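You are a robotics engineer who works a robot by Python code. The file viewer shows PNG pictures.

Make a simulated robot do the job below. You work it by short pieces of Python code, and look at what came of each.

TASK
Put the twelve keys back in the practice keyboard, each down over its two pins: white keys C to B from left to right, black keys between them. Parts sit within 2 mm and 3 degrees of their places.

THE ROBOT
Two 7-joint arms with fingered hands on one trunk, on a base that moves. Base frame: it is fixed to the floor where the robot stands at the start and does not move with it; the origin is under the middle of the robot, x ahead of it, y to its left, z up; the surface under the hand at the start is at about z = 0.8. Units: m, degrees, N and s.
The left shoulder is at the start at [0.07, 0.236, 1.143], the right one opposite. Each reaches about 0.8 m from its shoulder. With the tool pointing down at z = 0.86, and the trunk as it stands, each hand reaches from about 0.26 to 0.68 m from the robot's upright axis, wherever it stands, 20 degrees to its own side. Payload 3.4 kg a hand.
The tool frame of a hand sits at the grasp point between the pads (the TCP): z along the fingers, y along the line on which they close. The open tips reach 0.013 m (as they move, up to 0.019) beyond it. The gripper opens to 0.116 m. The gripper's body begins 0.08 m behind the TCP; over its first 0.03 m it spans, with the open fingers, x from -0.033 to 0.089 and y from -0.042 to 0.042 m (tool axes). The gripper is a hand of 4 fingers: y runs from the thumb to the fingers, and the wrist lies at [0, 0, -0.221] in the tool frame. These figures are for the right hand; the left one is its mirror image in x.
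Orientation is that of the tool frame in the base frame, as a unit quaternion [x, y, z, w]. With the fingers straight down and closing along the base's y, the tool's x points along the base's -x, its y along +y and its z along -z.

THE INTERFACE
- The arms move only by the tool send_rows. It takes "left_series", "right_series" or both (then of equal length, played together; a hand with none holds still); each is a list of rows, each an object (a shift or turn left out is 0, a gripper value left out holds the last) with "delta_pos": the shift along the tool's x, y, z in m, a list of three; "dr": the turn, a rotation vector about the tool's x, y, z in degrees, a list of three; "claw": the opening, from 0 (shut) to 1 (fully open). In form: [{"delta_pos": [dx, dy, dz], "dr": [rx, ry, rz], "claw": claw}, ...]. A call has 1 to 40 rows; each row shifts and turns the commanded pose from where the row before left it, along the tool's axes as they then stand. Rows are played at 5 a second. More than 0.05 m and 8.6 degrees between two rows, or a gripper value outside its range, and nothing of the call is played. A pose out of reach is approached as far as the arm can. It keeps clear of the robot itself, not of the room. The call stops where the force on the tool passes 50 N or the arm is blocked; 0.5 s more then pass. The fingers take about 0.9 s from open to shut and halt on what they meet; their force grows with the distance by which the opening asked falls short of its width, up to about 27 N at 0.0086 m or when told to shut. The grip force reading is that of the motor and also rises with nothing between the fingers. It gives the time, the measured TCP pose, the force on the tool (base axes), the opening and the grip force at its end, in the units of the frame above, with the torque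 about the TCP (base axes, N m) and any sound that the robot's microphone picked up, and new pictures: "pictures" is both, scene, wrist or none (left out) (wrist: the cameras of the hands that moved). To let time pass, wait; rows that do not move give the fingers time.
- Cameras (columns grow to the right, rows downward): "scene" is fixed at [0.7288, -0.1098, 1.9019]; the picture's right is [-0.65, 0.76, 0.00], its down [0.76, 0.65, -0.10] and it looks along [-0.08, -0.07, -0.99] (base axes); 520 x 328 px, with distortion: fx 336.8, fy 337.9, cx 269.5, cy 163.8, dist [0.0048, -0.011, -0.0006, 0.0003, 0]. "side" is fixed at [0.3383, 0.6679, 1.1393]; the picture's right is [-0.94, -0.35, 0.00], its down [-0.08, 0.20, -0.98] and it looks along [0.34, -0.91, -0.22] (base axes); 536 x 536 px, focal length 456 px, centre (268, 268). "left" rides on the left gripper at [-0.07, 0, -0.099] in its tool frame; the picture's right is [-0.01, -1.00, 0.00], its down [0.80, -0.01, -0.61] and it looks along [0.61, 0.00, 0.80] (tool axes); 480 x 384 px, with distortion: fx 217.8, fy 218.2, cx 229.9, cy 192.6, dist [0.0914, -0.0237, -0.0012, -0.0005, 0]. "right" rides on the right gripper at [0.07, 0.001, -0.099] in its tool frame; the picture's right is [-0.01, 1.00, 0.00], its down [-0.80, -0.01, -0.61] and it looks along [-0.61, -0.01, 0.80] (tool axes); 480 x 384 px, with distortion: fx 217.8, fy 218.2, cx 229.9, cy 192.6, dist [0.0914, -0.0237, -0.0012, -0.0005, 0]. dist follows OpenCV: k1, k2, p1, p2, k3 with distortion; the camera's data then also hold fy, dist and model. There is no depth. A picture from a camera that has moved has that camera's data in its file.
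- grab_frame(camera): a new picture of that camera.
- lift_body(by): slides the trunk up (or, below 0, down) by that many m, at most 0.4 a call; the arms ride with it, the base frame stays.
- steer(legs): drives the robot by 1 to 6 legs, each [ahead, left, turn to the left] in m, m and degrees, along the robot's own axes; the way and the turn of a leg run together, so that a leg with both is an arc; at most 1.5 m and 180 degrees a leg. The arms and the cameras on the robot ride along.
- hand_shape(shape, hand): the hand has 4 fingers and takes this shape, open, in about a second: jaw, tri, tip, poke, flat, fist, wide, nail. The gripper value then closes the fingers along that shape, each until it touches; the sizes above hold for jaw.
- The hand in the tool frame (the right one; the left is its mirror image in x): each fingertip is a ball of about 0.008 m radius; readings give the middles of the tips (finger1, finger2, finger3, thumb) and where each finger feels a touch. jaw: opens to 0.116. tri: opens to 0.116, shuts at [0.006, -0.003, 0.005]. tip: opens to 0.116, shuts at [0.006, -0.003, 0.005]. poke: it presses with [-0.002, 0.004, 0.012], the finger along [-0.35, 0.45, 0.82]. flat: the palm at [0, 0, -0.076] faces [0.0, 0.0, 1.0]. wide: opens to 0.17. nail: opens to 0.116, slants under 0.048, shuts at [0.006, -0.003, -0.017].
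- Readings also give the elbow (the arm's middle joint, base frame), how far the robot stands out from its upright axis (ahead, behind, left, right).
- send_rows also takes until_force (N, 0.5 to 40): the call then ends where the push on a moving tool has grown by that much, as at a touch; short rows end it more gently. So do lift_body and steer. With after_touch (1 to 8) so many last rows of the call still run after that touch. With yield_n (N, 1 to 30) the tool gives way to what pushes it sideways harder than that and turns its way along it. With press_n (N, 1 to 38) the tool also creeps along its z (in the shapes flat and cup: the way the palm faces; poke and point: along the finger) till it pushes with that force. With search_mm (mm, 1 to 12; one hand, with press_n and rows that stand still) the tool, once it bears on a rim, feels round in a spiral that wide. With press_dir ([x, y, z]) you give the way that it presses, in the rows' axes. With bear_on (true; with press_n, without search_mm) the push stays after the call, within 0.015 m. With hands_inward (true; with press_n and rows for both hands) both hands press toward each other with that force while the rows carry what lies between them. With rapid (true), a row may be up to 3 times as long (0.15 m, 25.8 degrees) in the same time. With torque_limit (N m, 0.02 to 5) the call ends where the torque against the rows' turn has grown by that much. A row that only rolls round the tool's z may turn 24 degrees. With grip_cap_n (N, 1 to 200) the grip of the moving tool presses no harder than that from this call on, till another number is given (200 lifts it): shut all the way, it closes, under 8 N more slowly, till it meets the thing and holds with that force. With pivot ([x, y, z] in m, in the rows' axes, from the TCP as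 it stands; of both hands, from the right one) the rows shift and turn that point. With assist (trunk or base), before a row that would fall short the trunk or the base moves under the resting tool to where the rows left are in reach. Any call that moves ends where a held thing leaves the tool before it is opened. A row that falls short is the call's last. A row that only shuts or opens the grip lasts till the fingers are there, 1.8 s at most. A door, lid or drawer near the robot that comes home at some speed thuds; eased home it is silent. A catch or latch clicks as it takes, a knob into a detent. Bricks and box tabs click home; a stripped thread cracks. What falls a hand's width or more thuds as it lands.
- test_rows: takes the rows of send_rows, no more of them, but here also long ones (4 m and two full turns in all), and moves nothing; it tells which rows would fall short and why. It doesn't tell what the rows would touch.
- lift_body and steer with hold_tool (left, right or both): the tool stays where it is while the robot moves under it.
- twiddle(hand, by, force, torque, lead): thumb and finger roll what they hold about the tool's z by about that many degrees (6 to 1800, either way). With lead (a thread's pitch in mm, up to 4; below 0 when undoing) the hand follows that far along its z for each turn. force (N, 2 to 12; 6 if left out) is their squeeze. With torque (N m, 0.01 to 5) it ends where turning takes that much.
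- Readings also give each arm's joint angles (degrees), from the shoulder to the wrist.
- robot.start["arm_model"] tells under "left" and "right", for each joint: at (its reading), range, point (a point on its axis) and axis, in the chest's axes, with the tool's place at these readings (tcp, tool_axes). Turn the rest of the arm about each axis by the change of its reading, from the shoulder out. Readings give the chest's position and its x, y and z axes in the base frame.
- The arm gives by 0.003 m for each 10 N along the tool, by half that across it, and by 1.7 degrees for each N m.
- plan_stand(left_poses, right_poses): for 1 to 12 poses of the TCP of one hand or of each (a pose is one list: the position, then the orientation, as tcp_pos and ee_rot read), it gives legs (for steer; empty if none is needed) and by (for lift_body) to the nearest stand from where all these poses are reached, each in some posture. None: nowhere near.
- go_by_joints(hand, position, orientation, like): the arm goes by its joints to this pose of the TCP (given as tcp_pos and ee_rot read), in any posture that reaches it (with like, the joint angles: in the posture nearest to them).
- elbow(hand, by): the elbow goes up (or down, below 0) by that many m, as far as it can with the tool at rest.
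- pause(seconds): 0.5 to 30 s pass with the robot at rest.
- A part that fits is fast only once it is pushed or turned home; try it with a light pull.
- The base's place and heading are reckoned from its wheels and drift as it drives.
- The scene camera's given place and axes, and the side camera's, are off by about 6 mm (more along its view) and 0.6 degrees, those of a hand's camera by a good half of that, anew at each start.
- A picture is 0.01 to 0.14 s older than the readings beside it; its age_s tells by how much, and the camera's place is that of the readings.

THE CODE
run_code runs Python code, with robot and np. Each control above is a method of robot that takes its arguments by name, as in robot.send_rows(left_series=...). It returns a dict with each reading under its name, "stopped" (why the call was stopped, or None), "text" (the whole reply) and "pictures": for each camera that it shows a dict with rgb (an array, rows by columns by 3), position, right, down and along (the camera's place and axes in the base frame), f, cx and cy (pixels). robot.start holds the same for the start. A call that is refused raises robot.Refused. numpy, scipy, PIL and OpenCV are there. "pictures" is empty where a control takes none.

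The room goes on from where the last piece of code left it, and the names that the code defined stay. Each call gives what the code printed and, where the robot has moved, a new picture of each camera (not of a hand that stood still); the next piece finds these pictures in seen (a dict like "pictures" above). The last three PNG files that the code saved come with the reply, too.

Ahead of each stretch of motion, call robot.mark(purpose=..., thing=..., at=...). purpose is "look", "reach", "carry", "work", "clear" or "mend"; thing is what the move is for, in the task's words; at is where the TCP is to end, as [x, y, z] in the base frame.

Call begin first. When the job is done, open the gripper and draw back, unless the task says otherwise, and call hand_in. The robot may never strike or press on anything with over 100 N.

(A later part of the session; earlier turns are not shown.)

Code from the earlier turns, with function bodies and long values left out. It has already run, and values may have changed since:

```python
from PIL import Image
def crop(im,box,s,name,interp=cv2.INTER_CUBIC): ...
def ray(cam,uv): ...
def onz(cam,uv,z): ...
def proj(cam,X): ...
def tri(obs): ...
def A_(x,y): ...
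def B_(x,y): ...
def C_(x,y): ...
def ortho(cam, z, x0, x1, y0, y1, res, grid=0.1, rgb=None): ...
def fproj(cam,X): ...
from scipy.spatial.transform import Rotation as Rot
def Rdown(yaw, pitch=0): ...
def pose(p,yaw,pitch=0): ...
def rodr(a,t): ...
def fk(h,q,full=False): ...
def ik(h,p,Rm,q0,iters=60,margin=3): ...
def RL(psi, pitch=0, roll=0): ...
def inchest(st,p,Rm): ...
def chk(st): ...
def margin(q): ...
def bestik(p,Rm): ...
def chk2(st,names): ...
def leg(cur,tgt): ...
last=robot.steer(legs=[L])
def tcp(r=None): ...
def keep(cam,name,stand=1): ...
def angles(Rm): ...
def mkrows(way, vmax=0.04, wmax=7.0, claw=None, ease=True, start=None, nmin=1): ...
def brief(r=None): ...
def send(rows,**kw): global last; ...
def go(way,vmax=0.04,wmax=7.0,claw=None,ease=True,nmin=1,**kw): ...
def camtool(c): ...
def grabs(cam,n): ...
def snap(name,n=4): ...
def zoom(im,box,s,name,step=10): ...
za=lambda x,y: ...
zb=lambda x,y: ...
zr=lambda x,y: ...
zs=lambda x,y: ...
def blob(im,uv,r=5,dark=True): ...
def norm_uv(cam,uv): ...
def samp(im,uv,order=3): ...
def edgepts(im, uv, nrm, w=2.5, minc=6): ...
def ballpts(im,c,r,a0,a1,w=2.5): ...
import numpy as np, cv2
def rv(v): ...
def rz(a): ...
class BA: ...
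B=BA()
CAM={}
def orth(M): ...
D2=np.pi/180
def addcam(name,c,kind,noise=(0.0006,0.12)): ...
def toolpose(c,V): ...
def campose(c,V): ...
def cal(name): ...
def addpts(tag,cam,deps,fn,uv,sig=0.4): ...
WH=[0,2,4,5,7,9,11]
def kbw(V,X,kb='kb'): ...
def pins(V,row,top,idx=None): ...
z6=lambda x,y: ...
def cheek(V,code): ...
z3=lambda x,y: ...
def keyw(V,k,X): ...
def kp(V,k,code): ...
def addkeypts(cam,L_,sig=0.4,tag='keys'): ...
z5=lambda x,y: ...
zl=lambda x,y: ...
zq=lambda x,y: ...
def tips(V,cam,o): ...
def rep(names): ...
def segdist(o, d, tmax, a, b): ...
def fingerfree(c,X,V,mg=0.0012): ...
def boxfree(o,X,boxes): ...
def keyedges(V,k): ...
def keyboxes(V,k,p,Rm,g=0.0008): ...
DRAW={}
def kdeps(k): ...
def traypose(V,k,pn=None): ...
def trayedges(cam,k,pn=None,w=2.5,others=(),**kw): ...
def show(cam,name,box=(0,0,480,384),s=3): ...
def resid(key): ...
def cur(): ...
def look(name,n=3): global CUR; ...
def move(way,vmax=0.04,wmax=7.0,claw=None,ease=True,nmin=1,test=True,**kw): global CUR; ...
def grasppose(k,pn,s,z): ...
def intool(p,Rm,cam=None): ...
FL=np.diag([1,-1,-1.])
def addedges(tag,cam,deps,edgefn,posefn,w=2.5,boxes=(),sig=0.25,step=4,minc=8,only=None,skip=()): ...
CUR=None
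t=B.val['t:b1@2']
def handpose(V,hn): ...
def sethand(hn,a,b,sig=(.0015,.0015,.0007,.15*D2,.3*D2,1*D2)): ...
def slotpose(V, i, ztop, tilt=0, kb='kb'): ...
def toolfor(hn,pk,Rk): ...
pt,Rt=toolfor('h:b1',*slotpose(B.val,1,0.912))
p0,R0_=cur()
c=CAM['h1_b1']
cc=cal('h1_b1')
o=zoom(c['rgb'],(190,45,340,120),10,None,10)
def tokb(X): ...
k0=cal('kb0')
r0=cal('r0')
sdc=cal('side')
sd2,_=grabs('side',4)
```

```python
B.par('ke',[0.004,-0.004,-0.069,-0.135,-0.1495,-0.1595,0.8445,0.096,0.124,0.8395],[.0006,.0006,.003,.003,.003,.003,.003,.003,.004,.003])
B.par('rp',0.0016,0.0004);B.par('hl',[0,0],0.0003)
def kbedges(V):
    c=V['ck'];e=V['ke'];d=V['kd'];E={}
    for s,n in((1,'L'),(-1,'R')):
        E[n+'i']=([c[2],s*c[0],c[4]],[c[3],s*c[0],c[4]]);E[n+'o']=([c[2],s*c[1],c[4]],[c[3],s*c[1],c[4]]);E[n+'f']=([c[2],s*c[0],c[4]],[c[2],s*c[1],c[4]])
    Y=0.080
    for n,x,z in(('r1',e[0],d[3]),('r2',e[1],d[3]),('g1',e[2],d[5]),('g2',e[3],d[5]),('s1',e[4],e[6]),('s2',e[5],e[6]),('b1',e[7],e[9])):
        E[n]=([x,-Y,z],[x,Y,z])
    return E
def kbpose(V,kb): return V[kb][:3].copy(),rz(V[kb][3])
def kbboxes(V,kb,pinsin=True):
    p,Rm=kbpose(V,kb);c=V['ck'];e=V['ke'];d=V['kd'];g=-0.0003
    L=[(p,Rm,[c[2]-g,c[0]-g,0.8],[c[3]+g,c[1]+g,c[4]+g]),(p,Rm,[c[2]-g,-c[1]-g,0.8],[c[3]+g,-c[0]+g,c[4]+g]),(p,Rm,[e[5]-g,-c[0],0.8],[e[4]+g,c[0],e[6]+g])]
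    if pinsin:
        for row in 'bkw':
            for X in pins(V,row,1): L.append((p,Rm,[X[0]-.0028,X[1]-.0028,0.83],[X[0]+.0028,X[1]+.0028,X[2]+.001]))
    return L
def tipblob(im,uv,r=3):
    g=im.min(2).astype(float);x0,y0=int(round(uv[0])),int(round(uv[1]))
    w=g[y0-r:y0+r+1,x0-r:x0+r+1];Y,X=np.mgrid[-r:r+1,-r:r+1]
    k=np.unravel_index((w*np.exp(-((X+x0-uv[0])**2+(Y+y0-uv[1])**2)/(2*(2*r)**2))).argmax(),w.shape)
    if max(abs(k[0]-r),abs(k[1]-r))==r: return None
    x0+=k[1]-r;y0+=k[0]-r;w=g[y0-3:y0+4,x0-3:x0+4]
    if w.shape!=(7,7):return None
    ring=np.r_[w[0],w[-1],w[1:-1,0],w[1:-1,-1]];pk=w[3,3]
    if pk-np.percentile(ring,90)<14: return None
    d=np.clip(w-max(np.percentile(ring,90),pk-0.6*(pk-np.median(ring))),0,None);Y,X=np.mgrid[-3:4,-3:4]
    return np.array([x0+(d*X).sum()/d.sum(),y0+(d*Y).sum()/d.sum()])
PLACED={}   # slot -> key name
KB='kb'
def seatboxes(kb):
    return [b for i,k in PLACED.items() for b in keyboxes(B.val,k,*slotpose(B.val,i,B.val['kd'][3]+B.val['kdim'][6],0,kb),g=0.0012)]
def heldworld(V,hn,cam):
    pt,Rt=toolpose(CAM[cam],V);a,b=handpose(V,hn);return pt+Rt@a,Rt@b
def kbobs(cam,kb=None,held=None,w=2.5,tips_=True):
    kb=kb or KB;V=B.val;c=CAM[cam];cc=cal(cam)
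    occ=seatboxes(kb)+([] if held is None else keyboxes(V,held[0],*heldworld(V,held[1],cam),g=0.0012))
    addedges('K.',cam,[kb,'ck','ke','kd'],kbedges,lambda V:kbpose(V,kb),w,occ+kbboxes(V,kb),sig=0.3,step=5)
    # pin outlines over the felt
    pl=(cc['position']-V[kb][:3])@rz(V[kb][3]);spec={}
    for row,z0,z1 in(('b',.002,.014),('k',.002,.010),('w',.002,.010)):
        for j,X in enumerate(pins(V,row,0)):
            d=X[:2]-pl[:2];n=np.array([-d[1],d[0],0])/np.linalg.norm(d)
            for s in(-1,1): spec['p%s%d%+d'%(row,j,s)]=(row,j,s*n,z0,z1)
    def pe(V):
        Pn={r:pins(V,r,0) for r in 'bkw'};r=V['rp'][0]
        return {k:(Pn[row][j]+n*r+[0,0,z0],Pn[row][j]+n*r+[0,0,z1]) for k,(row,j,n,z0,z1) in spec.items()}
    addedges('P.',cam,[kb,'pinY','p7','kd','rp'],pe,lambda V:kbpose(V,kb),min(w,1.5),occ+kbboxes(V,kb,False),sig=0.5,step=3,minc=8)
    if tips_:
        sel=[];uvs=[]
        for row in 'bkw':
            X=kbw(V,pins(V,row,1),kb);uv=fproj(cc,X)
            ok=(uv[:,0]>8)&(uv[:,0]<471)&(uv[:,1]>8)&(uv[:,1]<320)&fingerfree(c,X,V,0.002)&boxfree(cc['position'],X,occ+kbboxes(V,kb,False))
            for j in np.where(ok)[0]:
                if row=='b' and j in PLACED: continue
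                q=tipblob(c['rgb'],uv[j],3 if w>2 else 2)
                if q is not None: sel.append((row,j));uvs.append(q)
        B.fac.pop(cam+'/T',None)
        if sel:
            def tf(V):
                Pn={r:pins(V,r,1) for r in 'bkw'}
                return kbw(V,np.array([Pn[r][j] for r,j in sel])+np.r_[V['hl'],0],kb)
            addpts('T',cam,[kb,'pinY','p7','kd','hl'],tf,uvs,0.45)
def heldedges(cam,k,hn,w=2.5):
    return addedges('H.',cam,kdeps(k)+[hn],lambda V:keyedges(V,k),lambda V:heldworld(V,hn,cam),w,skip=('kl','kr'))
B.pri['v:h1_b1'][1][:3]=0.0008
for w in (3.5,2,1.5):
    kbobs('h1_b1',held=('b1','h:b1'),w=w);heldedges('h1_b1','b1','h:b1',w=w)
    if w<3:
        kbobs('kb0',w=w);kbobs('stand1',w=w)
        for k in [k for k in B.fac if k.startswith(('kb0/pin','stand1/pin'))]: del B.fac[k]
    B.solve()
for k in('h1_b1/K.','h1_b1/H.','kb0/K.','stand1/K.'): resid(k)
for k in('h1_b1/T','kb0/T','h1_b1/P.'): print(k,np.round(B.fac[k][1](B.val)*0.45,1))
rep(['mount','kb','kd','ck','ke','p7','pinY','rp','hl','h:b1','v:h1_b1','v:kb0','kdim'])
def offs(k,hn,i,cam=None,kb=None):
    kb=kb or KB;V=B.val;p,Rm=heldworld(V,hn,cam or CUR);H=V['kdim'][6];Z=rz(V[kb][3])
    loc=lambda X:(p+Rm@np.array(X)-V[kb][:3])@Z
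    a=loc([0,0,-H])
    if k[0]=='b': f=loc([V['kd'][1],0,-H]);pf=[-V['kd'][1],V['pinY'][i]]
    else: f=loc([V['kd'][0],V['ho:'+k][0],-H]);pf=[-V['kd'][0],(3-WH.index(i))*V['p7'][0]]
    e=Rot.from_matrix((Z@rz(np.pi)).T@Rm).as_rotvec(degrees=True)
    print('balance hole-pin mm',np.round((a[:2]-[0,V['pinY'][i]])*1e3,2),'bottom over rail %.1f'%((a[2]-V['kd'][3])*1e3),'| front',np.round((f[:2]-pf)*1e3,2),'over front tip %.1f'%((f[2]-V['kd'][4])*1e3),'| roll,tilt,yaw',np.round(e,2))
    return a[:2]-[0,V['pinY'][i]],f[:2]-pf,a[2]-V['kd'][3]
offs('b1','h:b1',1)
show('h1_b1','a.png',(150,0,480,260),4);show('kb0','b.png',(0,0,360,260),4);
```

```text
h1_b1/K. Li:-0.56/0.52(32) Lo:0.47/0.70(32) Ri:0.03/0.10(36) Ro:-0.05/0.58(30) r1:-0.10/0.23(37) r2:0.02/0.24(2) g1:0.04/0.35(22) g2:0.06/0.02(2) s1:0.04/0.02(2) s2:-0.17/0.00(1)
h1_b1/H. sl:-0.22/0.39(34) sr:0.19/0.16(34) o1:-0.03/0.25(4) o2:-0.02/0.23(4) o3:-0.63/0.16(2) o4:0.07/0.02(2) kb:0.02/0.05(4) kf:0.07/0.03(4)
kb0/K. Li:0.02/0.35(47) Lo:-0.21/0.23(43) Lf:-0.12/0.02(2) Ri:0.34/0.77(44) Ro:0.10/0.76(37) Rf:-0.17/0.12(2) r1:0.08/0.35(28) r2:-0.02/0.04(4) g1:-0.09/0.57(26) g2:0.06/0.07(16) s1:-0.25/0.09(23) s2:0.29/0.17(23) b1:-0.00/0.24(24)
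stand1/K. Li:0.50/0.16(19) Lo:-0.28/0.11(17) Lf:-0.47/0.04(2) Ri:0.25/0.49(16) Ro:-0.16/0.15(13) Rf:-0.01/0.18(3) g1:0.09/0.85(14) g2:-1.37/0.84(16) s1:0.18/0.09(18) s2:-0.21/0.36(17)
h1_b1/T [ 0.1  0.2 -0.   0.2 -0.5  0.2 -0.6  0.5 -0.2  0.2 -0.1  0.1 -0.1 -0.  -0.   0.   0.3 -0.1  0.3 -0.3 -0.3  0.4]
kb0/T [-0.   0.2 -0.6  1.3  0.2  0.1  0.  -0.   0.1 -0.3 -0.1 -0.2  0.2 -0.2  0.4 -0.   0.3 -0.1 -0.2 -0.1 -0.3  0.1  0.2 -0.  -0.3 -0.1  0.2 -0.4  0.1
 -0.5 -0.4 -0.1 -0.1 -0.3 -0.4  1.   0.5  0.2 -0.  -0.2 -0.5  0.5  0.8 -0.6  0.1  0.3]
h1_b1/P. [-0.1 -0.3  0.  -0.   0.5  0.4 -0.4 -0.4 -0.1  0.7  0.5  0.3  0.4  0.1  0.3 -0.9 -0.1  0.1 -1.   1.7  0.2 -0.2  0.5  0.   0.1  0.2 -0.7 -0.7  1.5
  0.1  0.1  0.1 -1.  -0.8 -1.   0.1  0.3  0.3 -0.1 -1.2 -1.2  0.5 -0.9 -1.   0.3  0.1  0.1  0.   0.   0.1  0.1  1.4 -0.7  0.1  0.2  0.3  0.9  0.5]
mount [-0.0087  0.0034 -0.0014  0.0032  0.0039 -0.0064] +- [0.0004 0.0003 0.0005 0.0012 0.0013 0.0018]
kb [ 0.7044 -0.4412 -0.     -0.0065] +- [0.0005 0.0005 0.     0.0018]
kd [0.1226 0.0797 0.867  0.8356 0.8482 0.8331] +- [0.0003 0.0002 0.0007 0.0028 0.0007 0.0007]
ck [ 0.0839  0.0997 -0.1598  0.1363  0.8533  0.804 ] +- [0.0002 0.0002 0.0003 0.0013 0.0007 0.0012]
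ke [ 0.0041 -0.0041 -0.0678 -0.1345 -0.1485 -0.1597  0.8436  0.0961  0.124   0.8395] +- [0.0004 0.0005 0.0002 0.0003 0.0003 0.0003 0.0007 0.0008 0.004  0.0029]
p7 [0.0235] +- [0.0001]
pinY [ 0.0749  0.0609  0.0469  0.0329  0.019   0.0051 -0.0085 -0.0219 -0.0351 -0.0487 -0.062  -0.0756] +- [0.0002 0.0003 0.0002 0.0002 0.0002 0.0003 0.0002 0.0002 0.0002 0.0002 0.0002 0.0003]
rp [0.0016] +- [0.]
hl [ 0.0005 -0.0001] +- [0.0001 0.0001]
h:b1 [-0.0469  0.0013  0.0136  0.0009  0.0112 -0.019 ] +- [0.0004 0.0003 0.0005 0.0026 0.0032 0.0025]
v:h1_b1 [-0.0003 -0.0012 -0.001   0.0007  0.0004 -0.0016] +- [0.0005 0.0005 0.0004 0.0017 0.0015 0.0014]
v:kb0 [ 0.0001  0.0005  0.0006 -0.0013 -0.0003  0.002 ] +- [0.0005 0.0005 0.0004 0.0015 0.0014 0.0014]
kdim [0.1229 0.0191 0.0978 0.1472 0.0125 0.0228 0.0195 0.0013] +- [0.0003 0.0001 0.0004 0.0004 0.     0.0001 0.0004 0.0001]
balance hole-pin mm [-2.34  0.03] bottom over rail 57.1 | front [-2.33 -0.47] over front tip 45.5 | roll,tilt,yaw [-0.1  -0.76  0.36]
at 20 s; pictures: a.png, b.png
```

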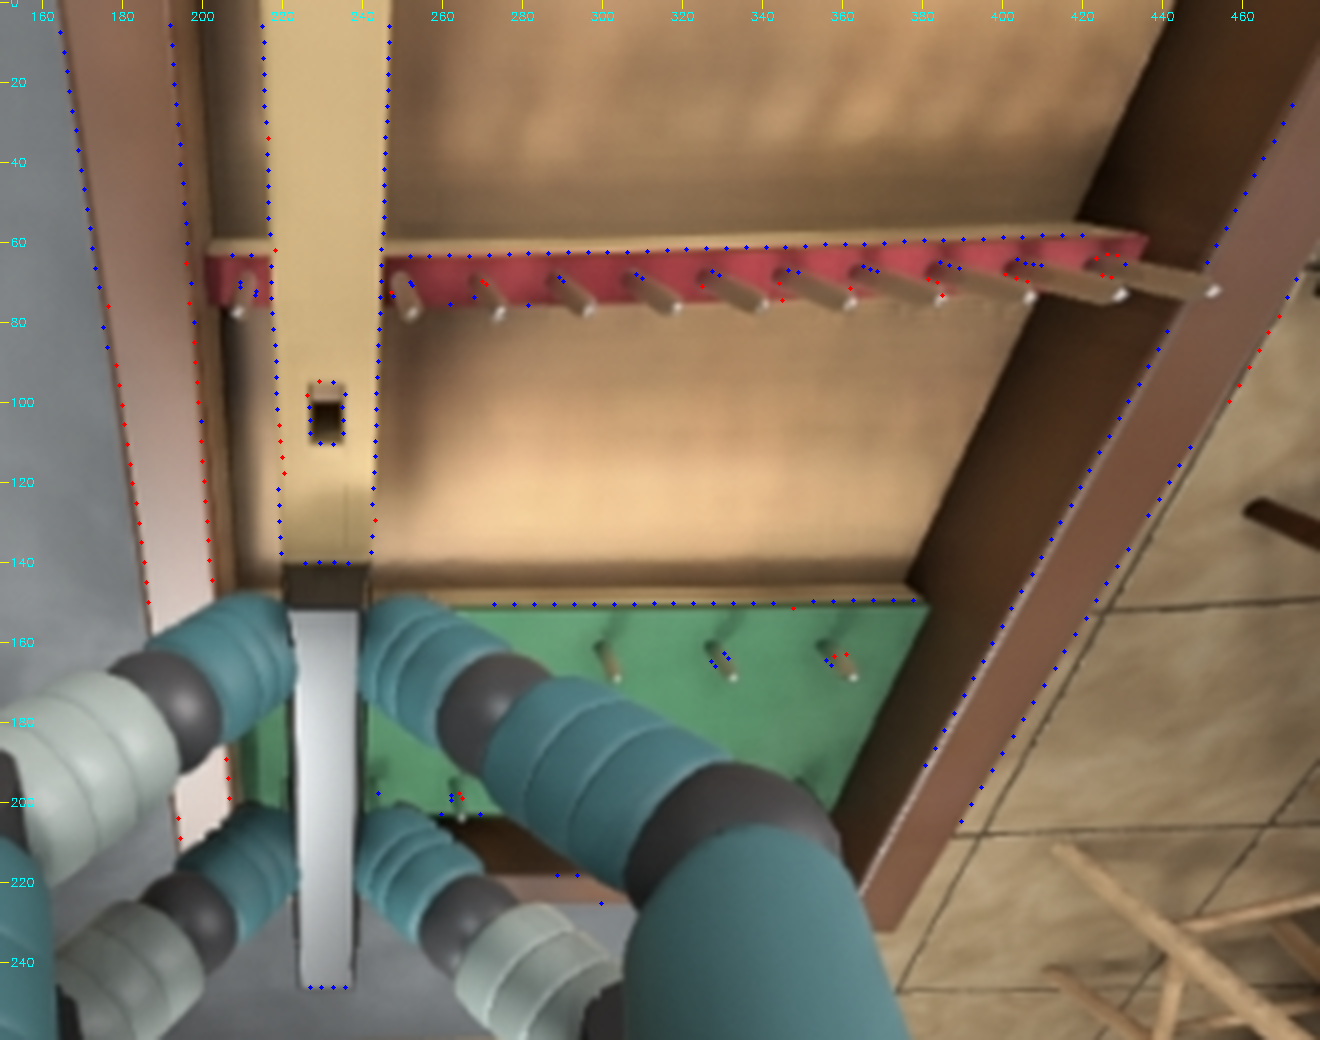

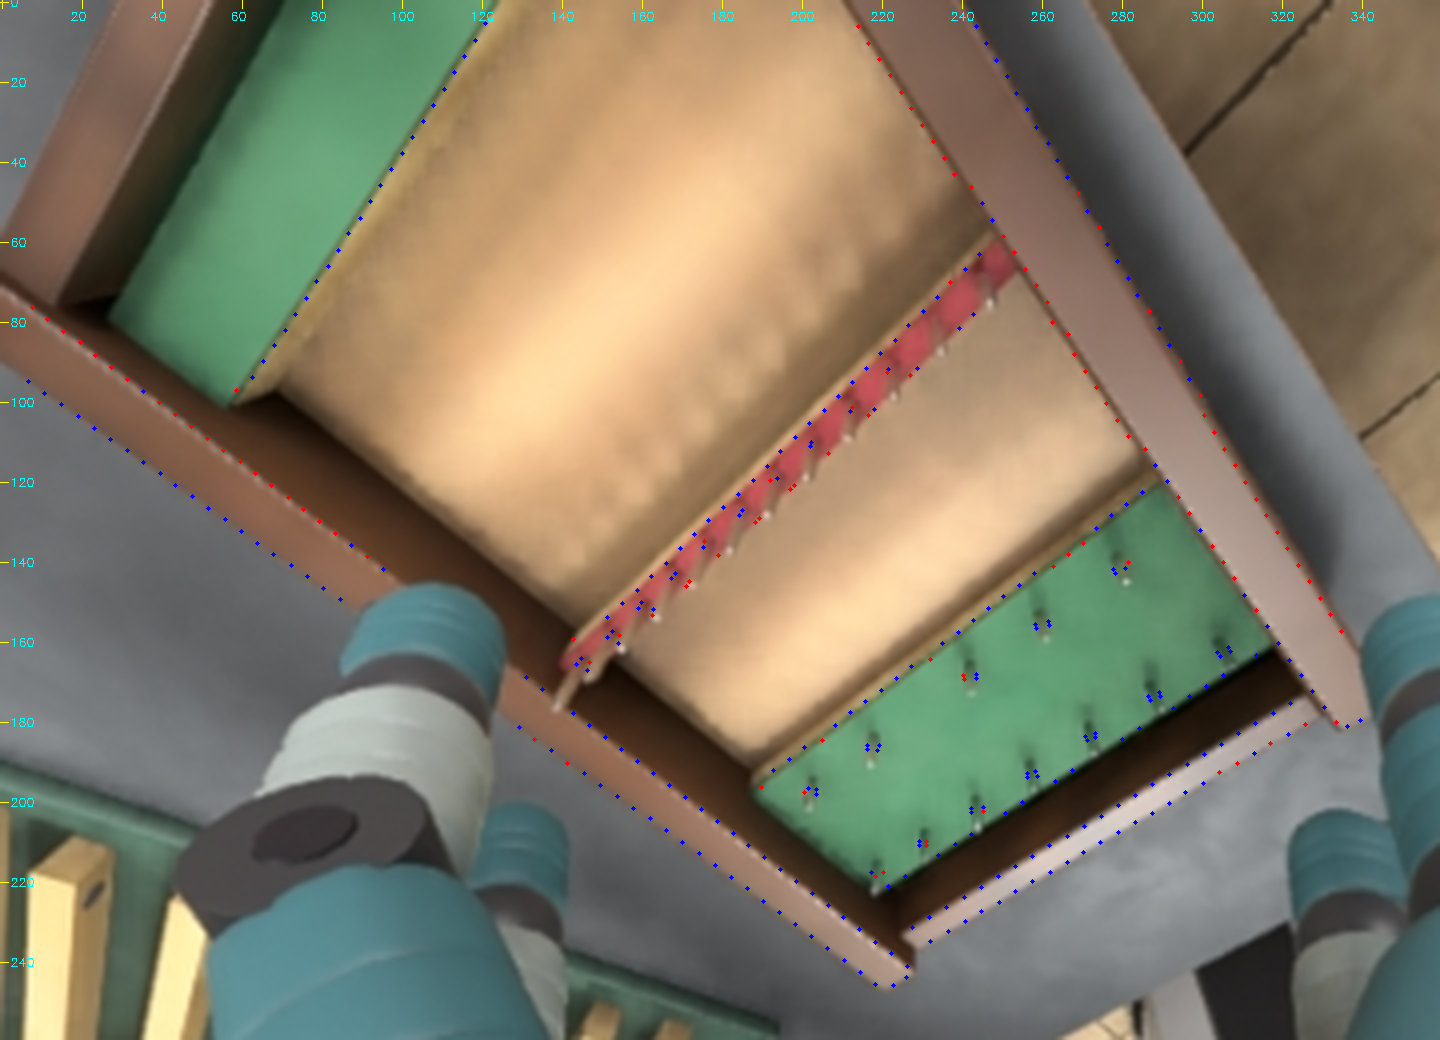

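```python
B.par('rw',0.0824,0.002)
def kbedges(V):
    c=V['ck'];e=V['ke'];d=V['kd'];E={};rw=V['rw'][0]
    for s,n in((1,'L'),(-1,'R')):
        E[n+'i']=([c[2],s*c[0],c[4]],[c[3],s*c[0],c[4]]);E[n+'o']=([c[2],s*c[1],c[4]],[c[3],s*c[1],c[4]]);E[n+'f']=([c[2],s*c[0],c[4]],[c[2],s*c[1],c[4]])
        E['r'+n]=([e[1],s*rw,d[3]],[e[0],s*rw,d[3]]);E['g'+n]=([e[3],s*rw,d[5]],[e[2],s*rw,d[5]]);E['b'+n]=([e[7],s*rw,e[9]],[e[8]-.003,s*rw,e[9]])
    Y=0.080
    for n,x,z in(('r1',e[0],d[3]),('r2',e[1],d[3]),('g1',e[2],d[5]),('g2',e[3],d[5]),('s1',e[4],e[6]),('s2',e[5],e[6]),('b1',e[7],e[9])):
        E[n]=([x,-Y,z],[x,Y,z])
    return E
CHK=('Li','Lo','Lf','Ri','Ro','Rf','s1','s2')
def kbobs(cam,kb=None,held=None,w=2.5,tips_=True):
    kb=kb or KB;V=B.val;c=CAM[cam];cc=cal(cam)
    occ=seatboxes(kb)+([] if held is None else keyboxes(V,held[0],*heldworld(V,held[1],cam),g=0.0012))
    kbx=kbboxes(V,kb)
    addedges('K.',cam,[kb,'ck','ke','kd','rw'],kbedges,lambda V:kbpose(V,kb),w,occ+kbx,sig=0.3,step=4,skip=CHK+(('g2',) if cam=='stand1' else ()))
    addedges('C.',cam,[kb,'ck','ke','kd','rw'],kbedges,lambda V:kbpose(V,kb),w,occ+kbx,sig=0.8,step=5,only=CHK)
    pl=(cc['position']-V[kb][:3])@rz(V[kb][3]);spec={}
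    for row,z0,z1 in(('b',.001,.014),('k',.002,.010),('w',.002,.010)):
        for j,X in enumerate(pins(V,row,0)):
            d=X[:2]-pl[:2];n=np.array([-d[1],d[0],0])/np.linalg.norm(d)
            for s in(-1,1): spec['p%s%d%+d'%(row,j,s)]=(row,j,s*n,z0,z1)
    def pe(V):
        Pn={r:pins(V,r,0) for r in 'bkw'};r=V['rp'][0]
        return {k:(Pn[row][j]+n*r+[0,0,z0],Pn[row][j]+n*r+[0,0,z1]) for k,(row,j,n,z0,z1) in spec.items()}
    addedges('P.',cam,[kb,'pinY','p7','kd','rp'],pe,lambda V:kbpose(V,kb),min(w,1.5),occ+kbboxes(V,kb,False),sig=0.5,step=3,minc=8)
    if tips_:
        sel=[];uvs=[]
        for row in 'bkw':
            X=kbw(V,pins(V,row,1),kb);uv=fproj(cc,X)
            ok=(uv[:,0]>8)&(uv[:,0]<471)&(uv[:,1]>8)&(uv[:,1]<320)&fingerfree(c,X,V,0.002)&boxfree(cc['position'],X,occ+kbboxes(V,kb,False))
            for j in np.where(ok)[0]:
                if row=='b' and j in PLACED: continue
                q=tipblob(c['rgb'],uv[j],3 if w>2 else 2)
                if q is not None: sel.append((row,j));uvs.append(q)
        B.fac.pop(cam+'/T',None)
        if sel:
            def tf(V):
                Pn={r:pins(V,r,1) for r in 'bkw'}
                return kbw(V,np.array([Pn[r][j] for r,j in sel])+np.r_[V['hl'],0],kb)
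            addpts('T',cam,[kb,'pinY','p7','kd','hl'],tf,uvs,0.45)
def heldedges(cam,k,hn,w=2.5):
    eb='eb:'+cam
    if eb not in B.val: B.par(eb,[0,0,0],[0.0002,0.0002,0.0003],[-0.0001,0,0])
    def ef(V):
        E=keyedges(V,k);b=V[eb];O={}
        for n,(a,c) in E.items():
            d={'sl':[0,-b[0],0],'sr':[0,b[0],0],'il':[0,-b[1],0],'ir':[0,b[1],0],'hl':[0,-b[1],0],'hr':[0,b[1],0],'o3':[b[2],0,0]}.get(n,[0,0,0])
            O[n]=(np.add(a,d),np.add(c,d))
        return O
    return addedges('H.',cam,kdeps(k)+[hn,eb],ef,lambda V:heldworld(V,hn,cam),w,skip=('kl','kr'))
B.val['kd'][3]=0.840;B.pri['h:b1'][1][4]=1*D2
for n in B.val:
    if n.startswith('v:') and CAM[n[2:]]['kind']=='left' and n!='v:stand1': B.pri[n][1][:3]=0.0007
for w in (2,1.5):
    kbobs('h1_b1',held=('b1','h:b1'),w=w);heldedges('h1_b1','b1','h:b1',w=w);kbobs('kb0',w=w);kbobs('stand1',w=w);B.solve()
resid('h1_b1/K.');resid('kb0/K.');rep(['kd','ke','rw','h:b1','eb:h1_b1']);offs('b1','h:b1',1)
def addcam_(name,c): addcam(name,c,'left',(0.0007,0.12))
def look(name,n=3):
    global CUR
    c=snap(name,n);addcam_(name,c);CUR=name;return CAM[name]
def fitheld(cam,k,hn,i,ws=(3.5,2,1.5),full=True):
    for w in ws:
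        kbobs(cam,held=(k,hn),w=w);heldedges(cam,k,hn,w=w)
        B.solve(free=['v:'+cam,hn,'eb:'+cam],iters=5)
    if full: B.solve(iters=3)
    return offs(k,hn,i,cam)
pt,Rt=toolfor('h:b1',*slotpose(B.val,1,0.8905));print(pt,angles(Rt))
move([(pt+[0,0,0.006],Rt),(pt,Rt)],vmax=0.008)
look('h2_b1');fitheld('h2_b1','b1','h:b1',1)
resid('h2_b1/K.');resid('h2_b1/H.');rep(['v:h2_b1','h:b1','kd','kb']);print(cur()[0],angles(cur()[1]))
show('h2_b1','a.png',(150,0,480,260),4);zoom(CAM['h2_b1']['rgb'],(190,60,290,130),12,'b.png',5);
```

```text
h1_b1/K. rL:0.53/0.18(4) gL:-0.29/0.15(3) rR:0.13/0.00(1) gR:-0.04/0.11(10) r1:-0.02/0.31(47) r2:-0.03/0.42(3) g1:0.12/0.32(27) g2:-0.21/0.04(2)
kb0/K. rL:-0.17/0.00(1) gL:-0.11/0.23(10) bL:-0.00/0.04(10) r1:0.05/0.28(36) r2:0.06/0.06(4) g1:0.06/0.57(31) g2:0.05/0.06(23) b1:-0.01/0.22(29)
kd [0.1223 0.0793 0.8669 0.8393 0.8483 0.8315] +- [0.0003 0.0002 0.0007 0.0008 0.0007 0.0007]
ke [ 0.0048 -0.0033 -0.0685 -0.1352 -0.148  -0.1592  0.8436  0.0962  0.124   0.8395] +- [0.0001 0.0001 0.0002 0.0004 0.0004 0.0004 0.0008 0.0002 0.004  0.0008]
rw [0.0836] +- [0.0002]
h:b1 [-0.047   0.0014  0.013   0.001   0.0035 -0.0195] +- [0.0004 0.0003 0.0006 0.0026 0.0062 0.0025]
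eb:h1_b1 [-0.0002  0.     -0.0002] +- [0.     0.0002 0.0001]
balance hole-pin mm [-1.76  0.31] bottom over rail 54.2 | front [-1.76 -0.26] over front tip 45.7 | roll,tilt,yaw [-0.03 -0.29  0.41]
[ 0.6576 -0.3803  0.9034] [178.5103   0.2007  -0.0567]
t 21.1 p [ 0.6602 -0.3812  0.9021] ang [178.51   0.46  -0.01] F [0.8, 0.2, -1.0] T [0.0, 0.06, 0.0] open 0.0044 grip 13.9 stopped None
    left_touch: [[-0.0192, 0.0054, 0.0043], [0.0193, 0.0066, 0.0047], [0.0186, -0.005, 0.0052], [-0.0187, -0.0038, 0.0047]] | left_joint angles: [73.8, 69.6, -74.0, 97.7, -95.8, 91.3, -24.5] | left joints allow a turn about the tool's z of: [140.0, -190.0]
balance hole-pin mm [ 1.63 -0.58] bottom over rail 31.3 | front [ 1.63 -0.38] over front tip 22.5 | roll,tilt,yaw [ 0.04  0.14 -0.15]
h2_b1/K. rL:0.44/0.18(4) gL:-0.28/0.18(3) rR:0.08/0.01(2) gR:0.01/0.04(8) r1:0.03/0.32(54) r2:-0.26/0.01(2) g1:0.12/0.71(20) g2:-0.20/0.00(1)
h2_b1/H. sl:-0.35/0.30(34) sr:-0.26/0.14(34) o1:-0.22/0.11(4) o2:-0.03/0.09(4) o3:-0.01/0.01(2) o4:0.06/0.05(2) kb:-0.02/0.06(4) kf:0.01/0.02(4)
v:h2_b1 [-0.0005 -0.0003  0.0002 -0.0011 -0.0008 -0.0004] +- [0.0004 0.0004 0.0004 0.0015 0.0015 0.0012]
h:b1 [-0.0469  0.0014  0.0132  0.001   0.005  -0.0169] +- [0.0004 0.0003 0.0006 0.0026 0.0056 0.0023]
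kd [0.1223 0.0793 0.8668 0.8395 0.8481 0.8315] +- [0.0003 0.0002 0.0006 0.0007 0.0006 0.0007]
kb [ 0.7044 -0.4406 -0.     -0.0063] +- [0.0005 0.0005 0.     0.0019]
[ 0.6594 -0.3806  0.9032] [178.521    0.4299  -0.0214]
at 21 s; pictures: scene, left, side, a.png, b.png
```

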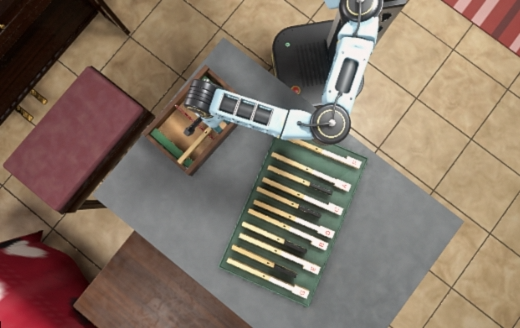

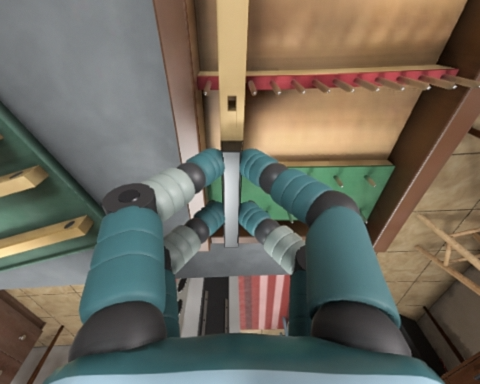

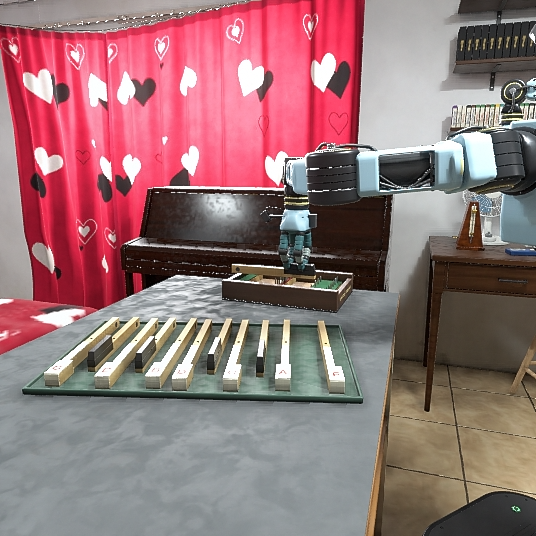

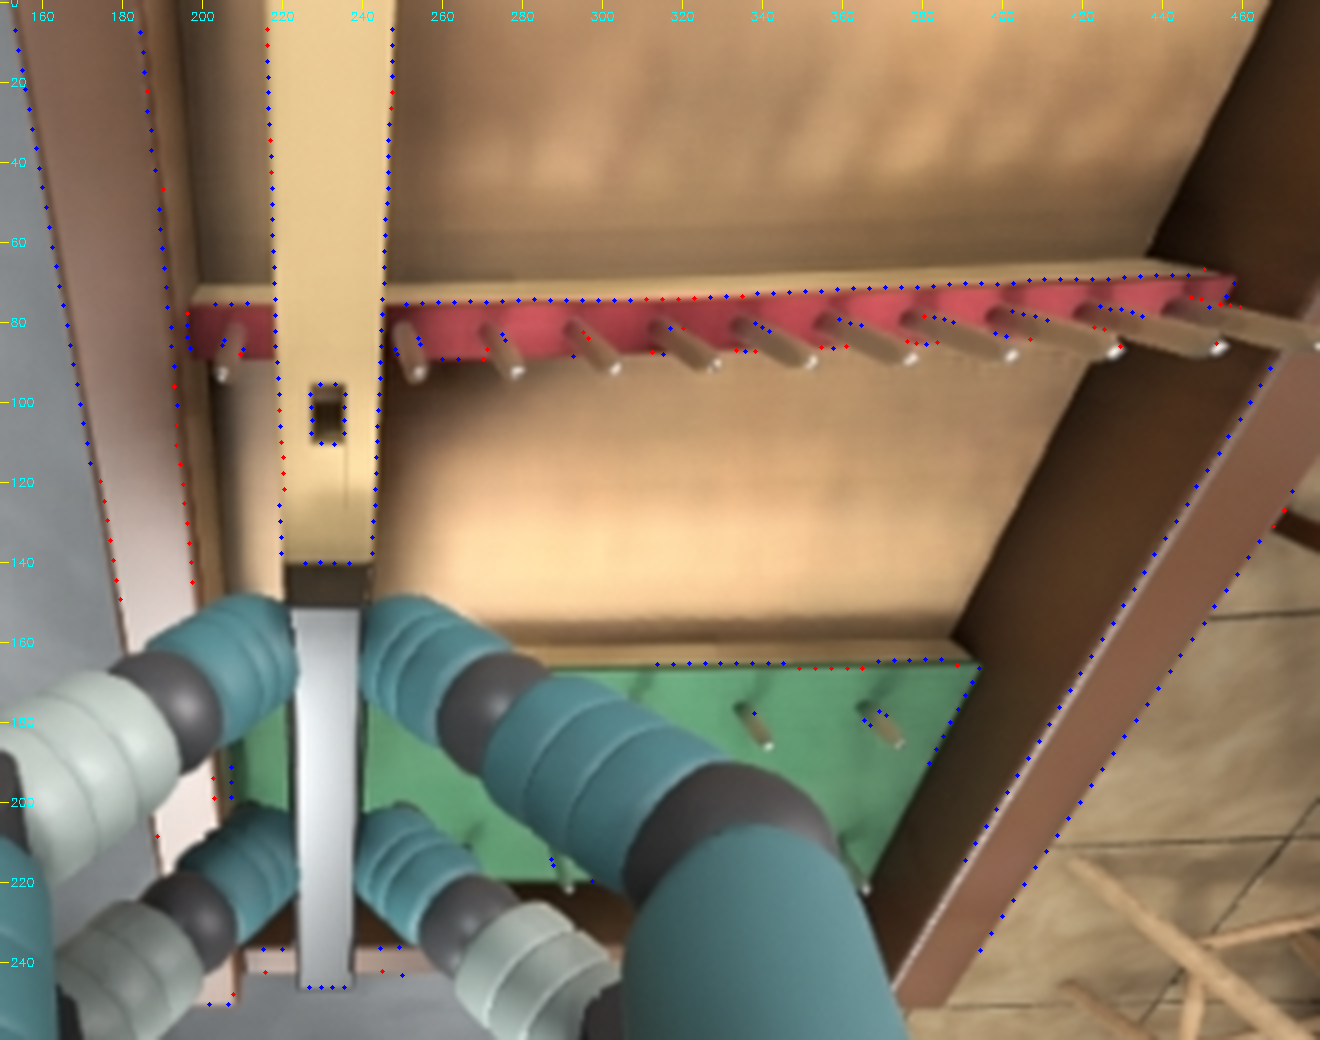

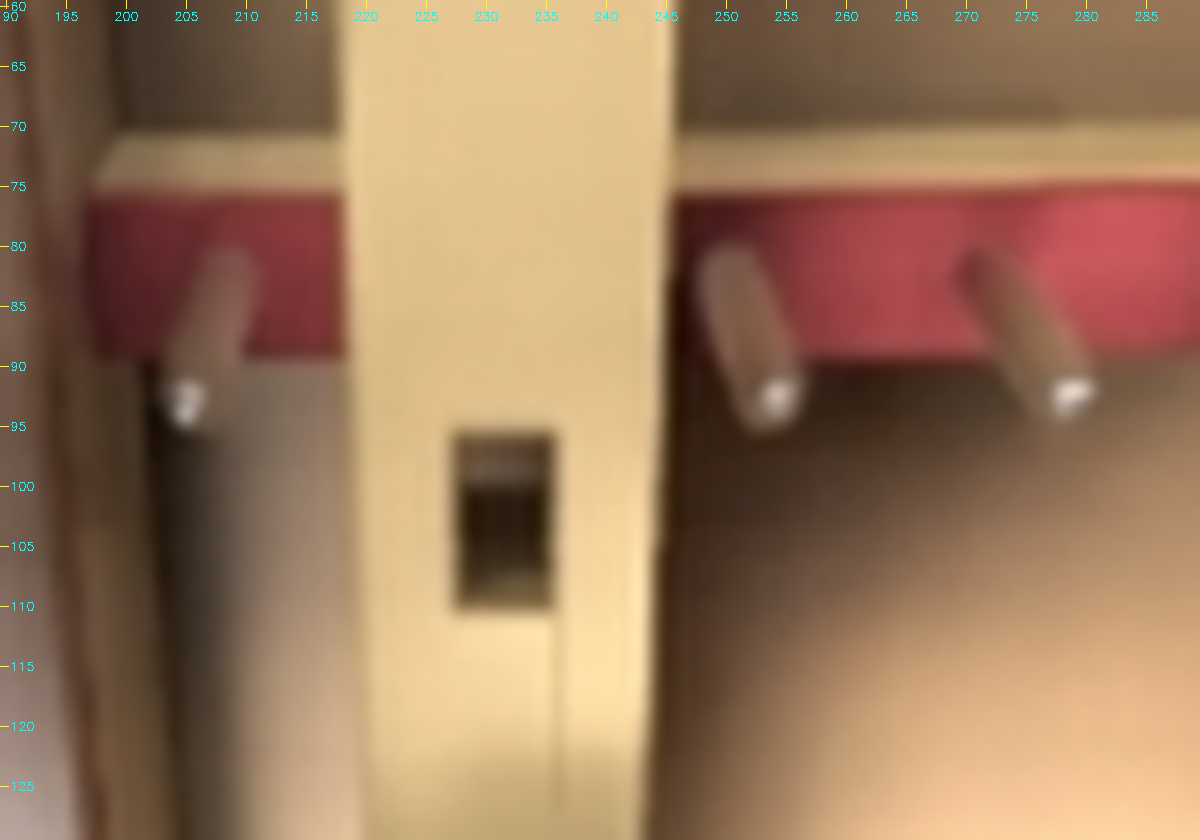

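```python
B.add('felt',['ke'],lambda V:np.array([(V['ke'][0]+V['ke'][1])/0.00005]),False);B.pri['hl'][1][:]=0.0001
def nexthand(old,new,sig=(.0002,.0004,.0002,.1*D2,.15*D2,.4*D2)):
    B.par(new,B.val[old].copy());d=np.array(sig)
    B.add('link/'+new,[old,new],lambda V:(V[new]-V[old])/d,False)
nexthand('h:b1','h2:b1');B.solve(iters=3)
fitheld('h2_b1','b1','h2:b1',1,ws=(2,1.5));resid('h2_b1/H.');rep(['kb','kd','hl','h2:b1'])
def lower(k,hn,i,over,tilt=0,v=0.002,fstop=4,first=0.001,bias=(0,0)):
    global CUR
    pk,Rk=slotpose(B.val,i,B.val['kd'][3]+B.val['kdim'][6]+over,tilt,KB);pk=pk+rz(B.val[KB][3])@[bias[0],bias[1],0]
    pt,Rt=toolfor(hn,pk,Rk);p0,R0_=cur()
    p1=np.r_[pt[:2],p0[2]-first];n=int(np.ceil((p1[2]-pt[2])/v))
    rows=[{'delta_pos':[float(x) for x in R0_.T@(p1-p0)],'dr':[float(x) for x in Rot.from_matrix(R0_.T@Rt).as_rotvec(degrees=True)]}]
    rows+=[{'delta_pos':[float(x) for x in Rt.T@(pt-p1)/n]} for j in range(n)]
    CUR=None
    return send(rows,until_force=fstop)
lower('b1','h2:b1',1,0.014)
look('h3_b1');nexthand('h2:b1','h3:b1');fitheld('h3_b1','b1','h3:b1',1);rep(['h3:b1'])
zoom(CAM['h3_b1']['rgb'],(190,60,290,130),12,'b.png',5);show('h3_b1','a.png',(150,0,480,280),4);
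```

```text
balance hole-pin mm [ 1.36 -0.77] bottom over rail 33.8 | front [ 1.36 -0.35] over front tip 22.4 | roll,tilt,yaw [ 0.04  0.12 -0.3 ]
h2_b1/H. sl:-0.00/0.29(34) sr:-0.03/0.13(34) o1:-0.02/0.12(4) o2:0.16/0.09(4) o3:-0.01/0.01(2) o4:0.06/0.04(2) kb:-0.02/0.05(4) kf:0.01/0.03(4)
kb [ 0.7047 -0.4405 -0.     -0.0062] +- [0.0005 0.0005 0.     0.0019]
kd [0.1223 0.0794 0.8668 0.8368 0.8481 0.8313] +- [0.0003 0.0002 0.0006 0.0007 0.0006 0.0007]
hl [ 0.0003 -0.0001] +- [0.0001 0.0001]
h2:b1 [-0.0468  0.0013  0.0132  0.001   0.0054 -0.0145] +- [0.0004 0.0003 0.0006 0.0031 0.0057 0.0025]
t 24.2 p [ 0.6599 -0.3806  0.8818] ang [178.85   0.23  -0.12] F [0.4, 0.3, -1.6] T [0.05, 0.03, -0.04] open 0.0044 grip 14.1 stopped None
    left_touch: [[-0.0184, 0.0061, 0.0047], [0.0195, 0.0058, 0.0052], [0.0184, -0.0043, 0.0056], [-0.0182, -0.0039, 0.0044]] | left_joint angles: [71.7, 69.5, -74.9, 97.4, -96.8, 88.6, -24.2] | left joints allow a turn about the tool's z of: [140.0, -190.0]
balance hole-pin mm [-0.01  0.48] bottom over rail 13.0 | front [-0.01  0.38] over front tip 2.3 | roll,tilt,yaw [ 0.01 -0.23  0.08]
h3:b1 [-0.0469  0.0013  0.0132  0.0011  0.0083 -0.0148] +- [0.0004 0.0003 0.0006 0.0036 0.0054 0.0024]
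at 24 s; pictures: scene, left, side, b.png, a.png
```

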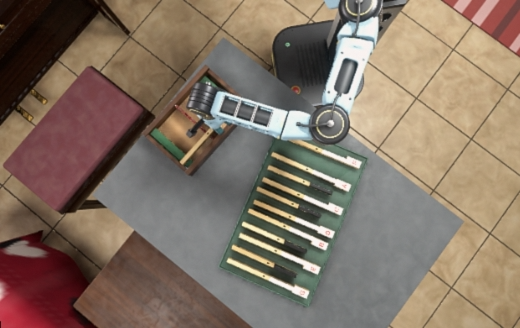

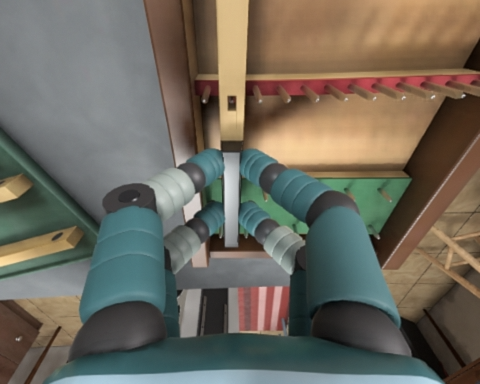

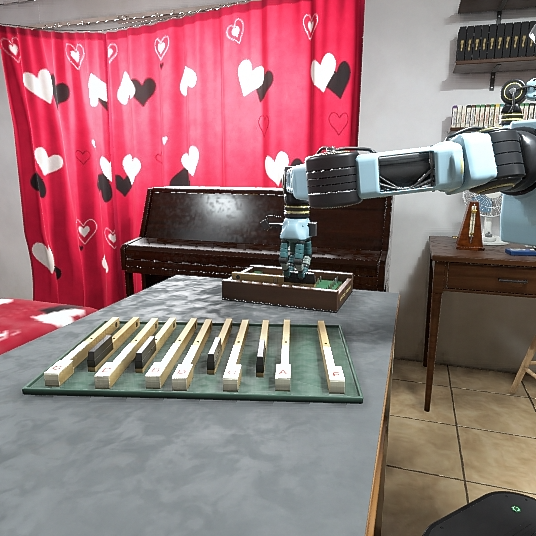

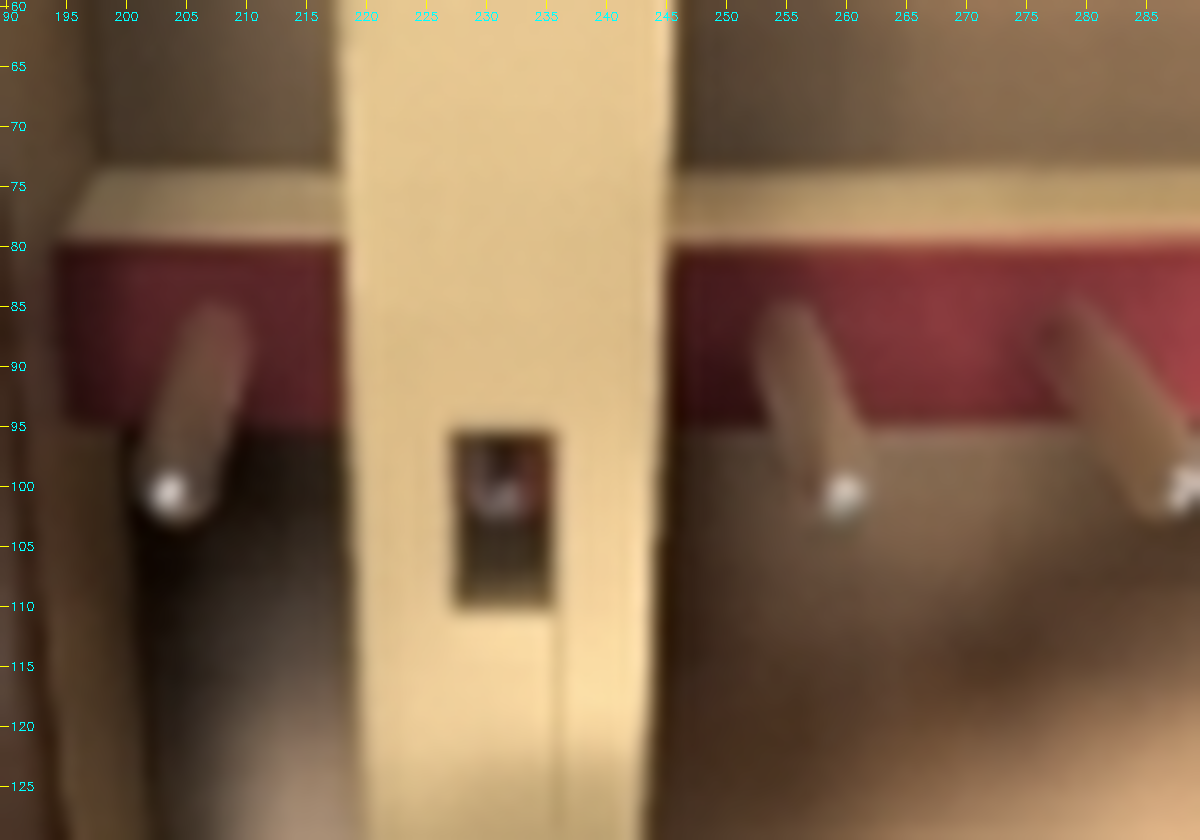

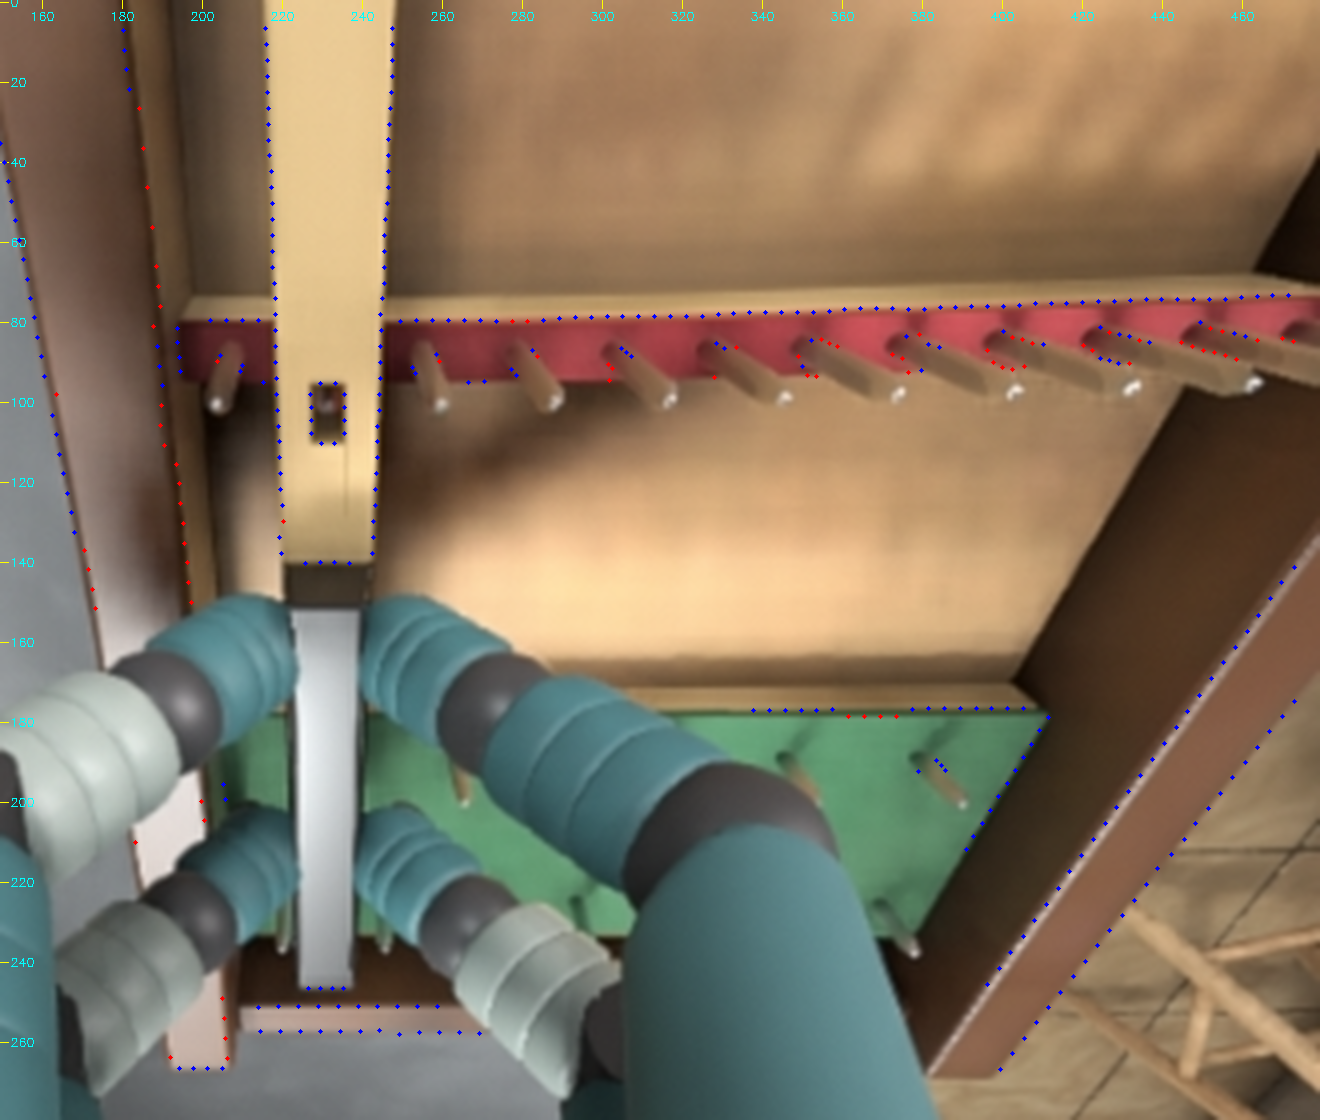

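```python
rep(['kd']);print(cur()[0])
lower('b1','h3:b1',1,-0.002,v=0.0012,fstop=3)
look('h4_b1');nexthand('h3:b1','h4:b1',sig=(.0003,.0005,.0005,.1*D2,.7*D2,.5*D2));fitheld('h4_b1','b1','h4:b1',1);rep(['h4:b1','kd','kdim']);print(cur()[0],angles(cur()[1]))
zoom(CAM['h4_b1']['rgb'],(190,60,290,130),12,'b.png',5)
sd2,_=grabs('side',4);zoom(sd2['rgb'],(215,235,360,320),10,'c.png',10);
```

```text
kd [0.1223 0.0795 0.8669 0.8372 0.8482 0.8315] +- [0.0003 0.0002 0.0006 0.0007 0.0006 0.0006]
[ 0.6581 -0.3798  0.8828]
t 27.1 p [ 0.6581 -0.3804  0.8717] ang [178.85   0.34  -0.  ] F [1.7, 0.0, 1.3] T [0.0, -0.09, -0.02] open 0.0045 grip 14.2 stopped stopped in row 12 (left hand): the force on the tool changed by as much as was asked; the commanded pose now lies on the row's line, as far along as the tool got
    left_touch: [[-0.0194, 0.0059, 0.0046], [0.0189, 0.0068, 0.0048], [0.0201, -0.0053, 0.0048], [-0.0191, -0.0038, 0.0045]] | left_joint angles: [70.7, 69.5, -75.3, 97.4, -97.5, 87.3, -24.1] | left joints allow a turn about the tool's z of: [140.0, -190.0] | stopped in row 12 (left hand): the force on the tool changed by as much as was asked; the commanded pose now lies on the row's line, as far along as the tool got
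balance hole-pin mm [-0.45  0.13] bottom over rail 3.4 | front [-0.45  0.12] over front tip -7.1 | roll,tilt,yaw [-0.03  0.22  0.01]
h4:b1 [-0.0469  0.0012  0.013   0.001   0.0029 -0.0123] +- [0.0004 0.0003 0.0007 0.004  0.006  0.0025]
kd [0.1222 0.0795 0.867  0.8379 0.8481 0.8316] +- [0.0003 0.0002 0.0006 0.0006 0.0006 0.0006]
kdim [0.1229 0.0191 0.0978 0.1471 0.0125 0.0228 0.0196 0.0013] +- [0.0003 0.0001 0.0004 0.0004 0.     0.0001 0.0004 0.0001]
[ 0.6575 -0.3799  0.8736] [178.9474   0.386   -0.0893]
at 27 s; pictures: scene, left, side, b.png, c.png
```

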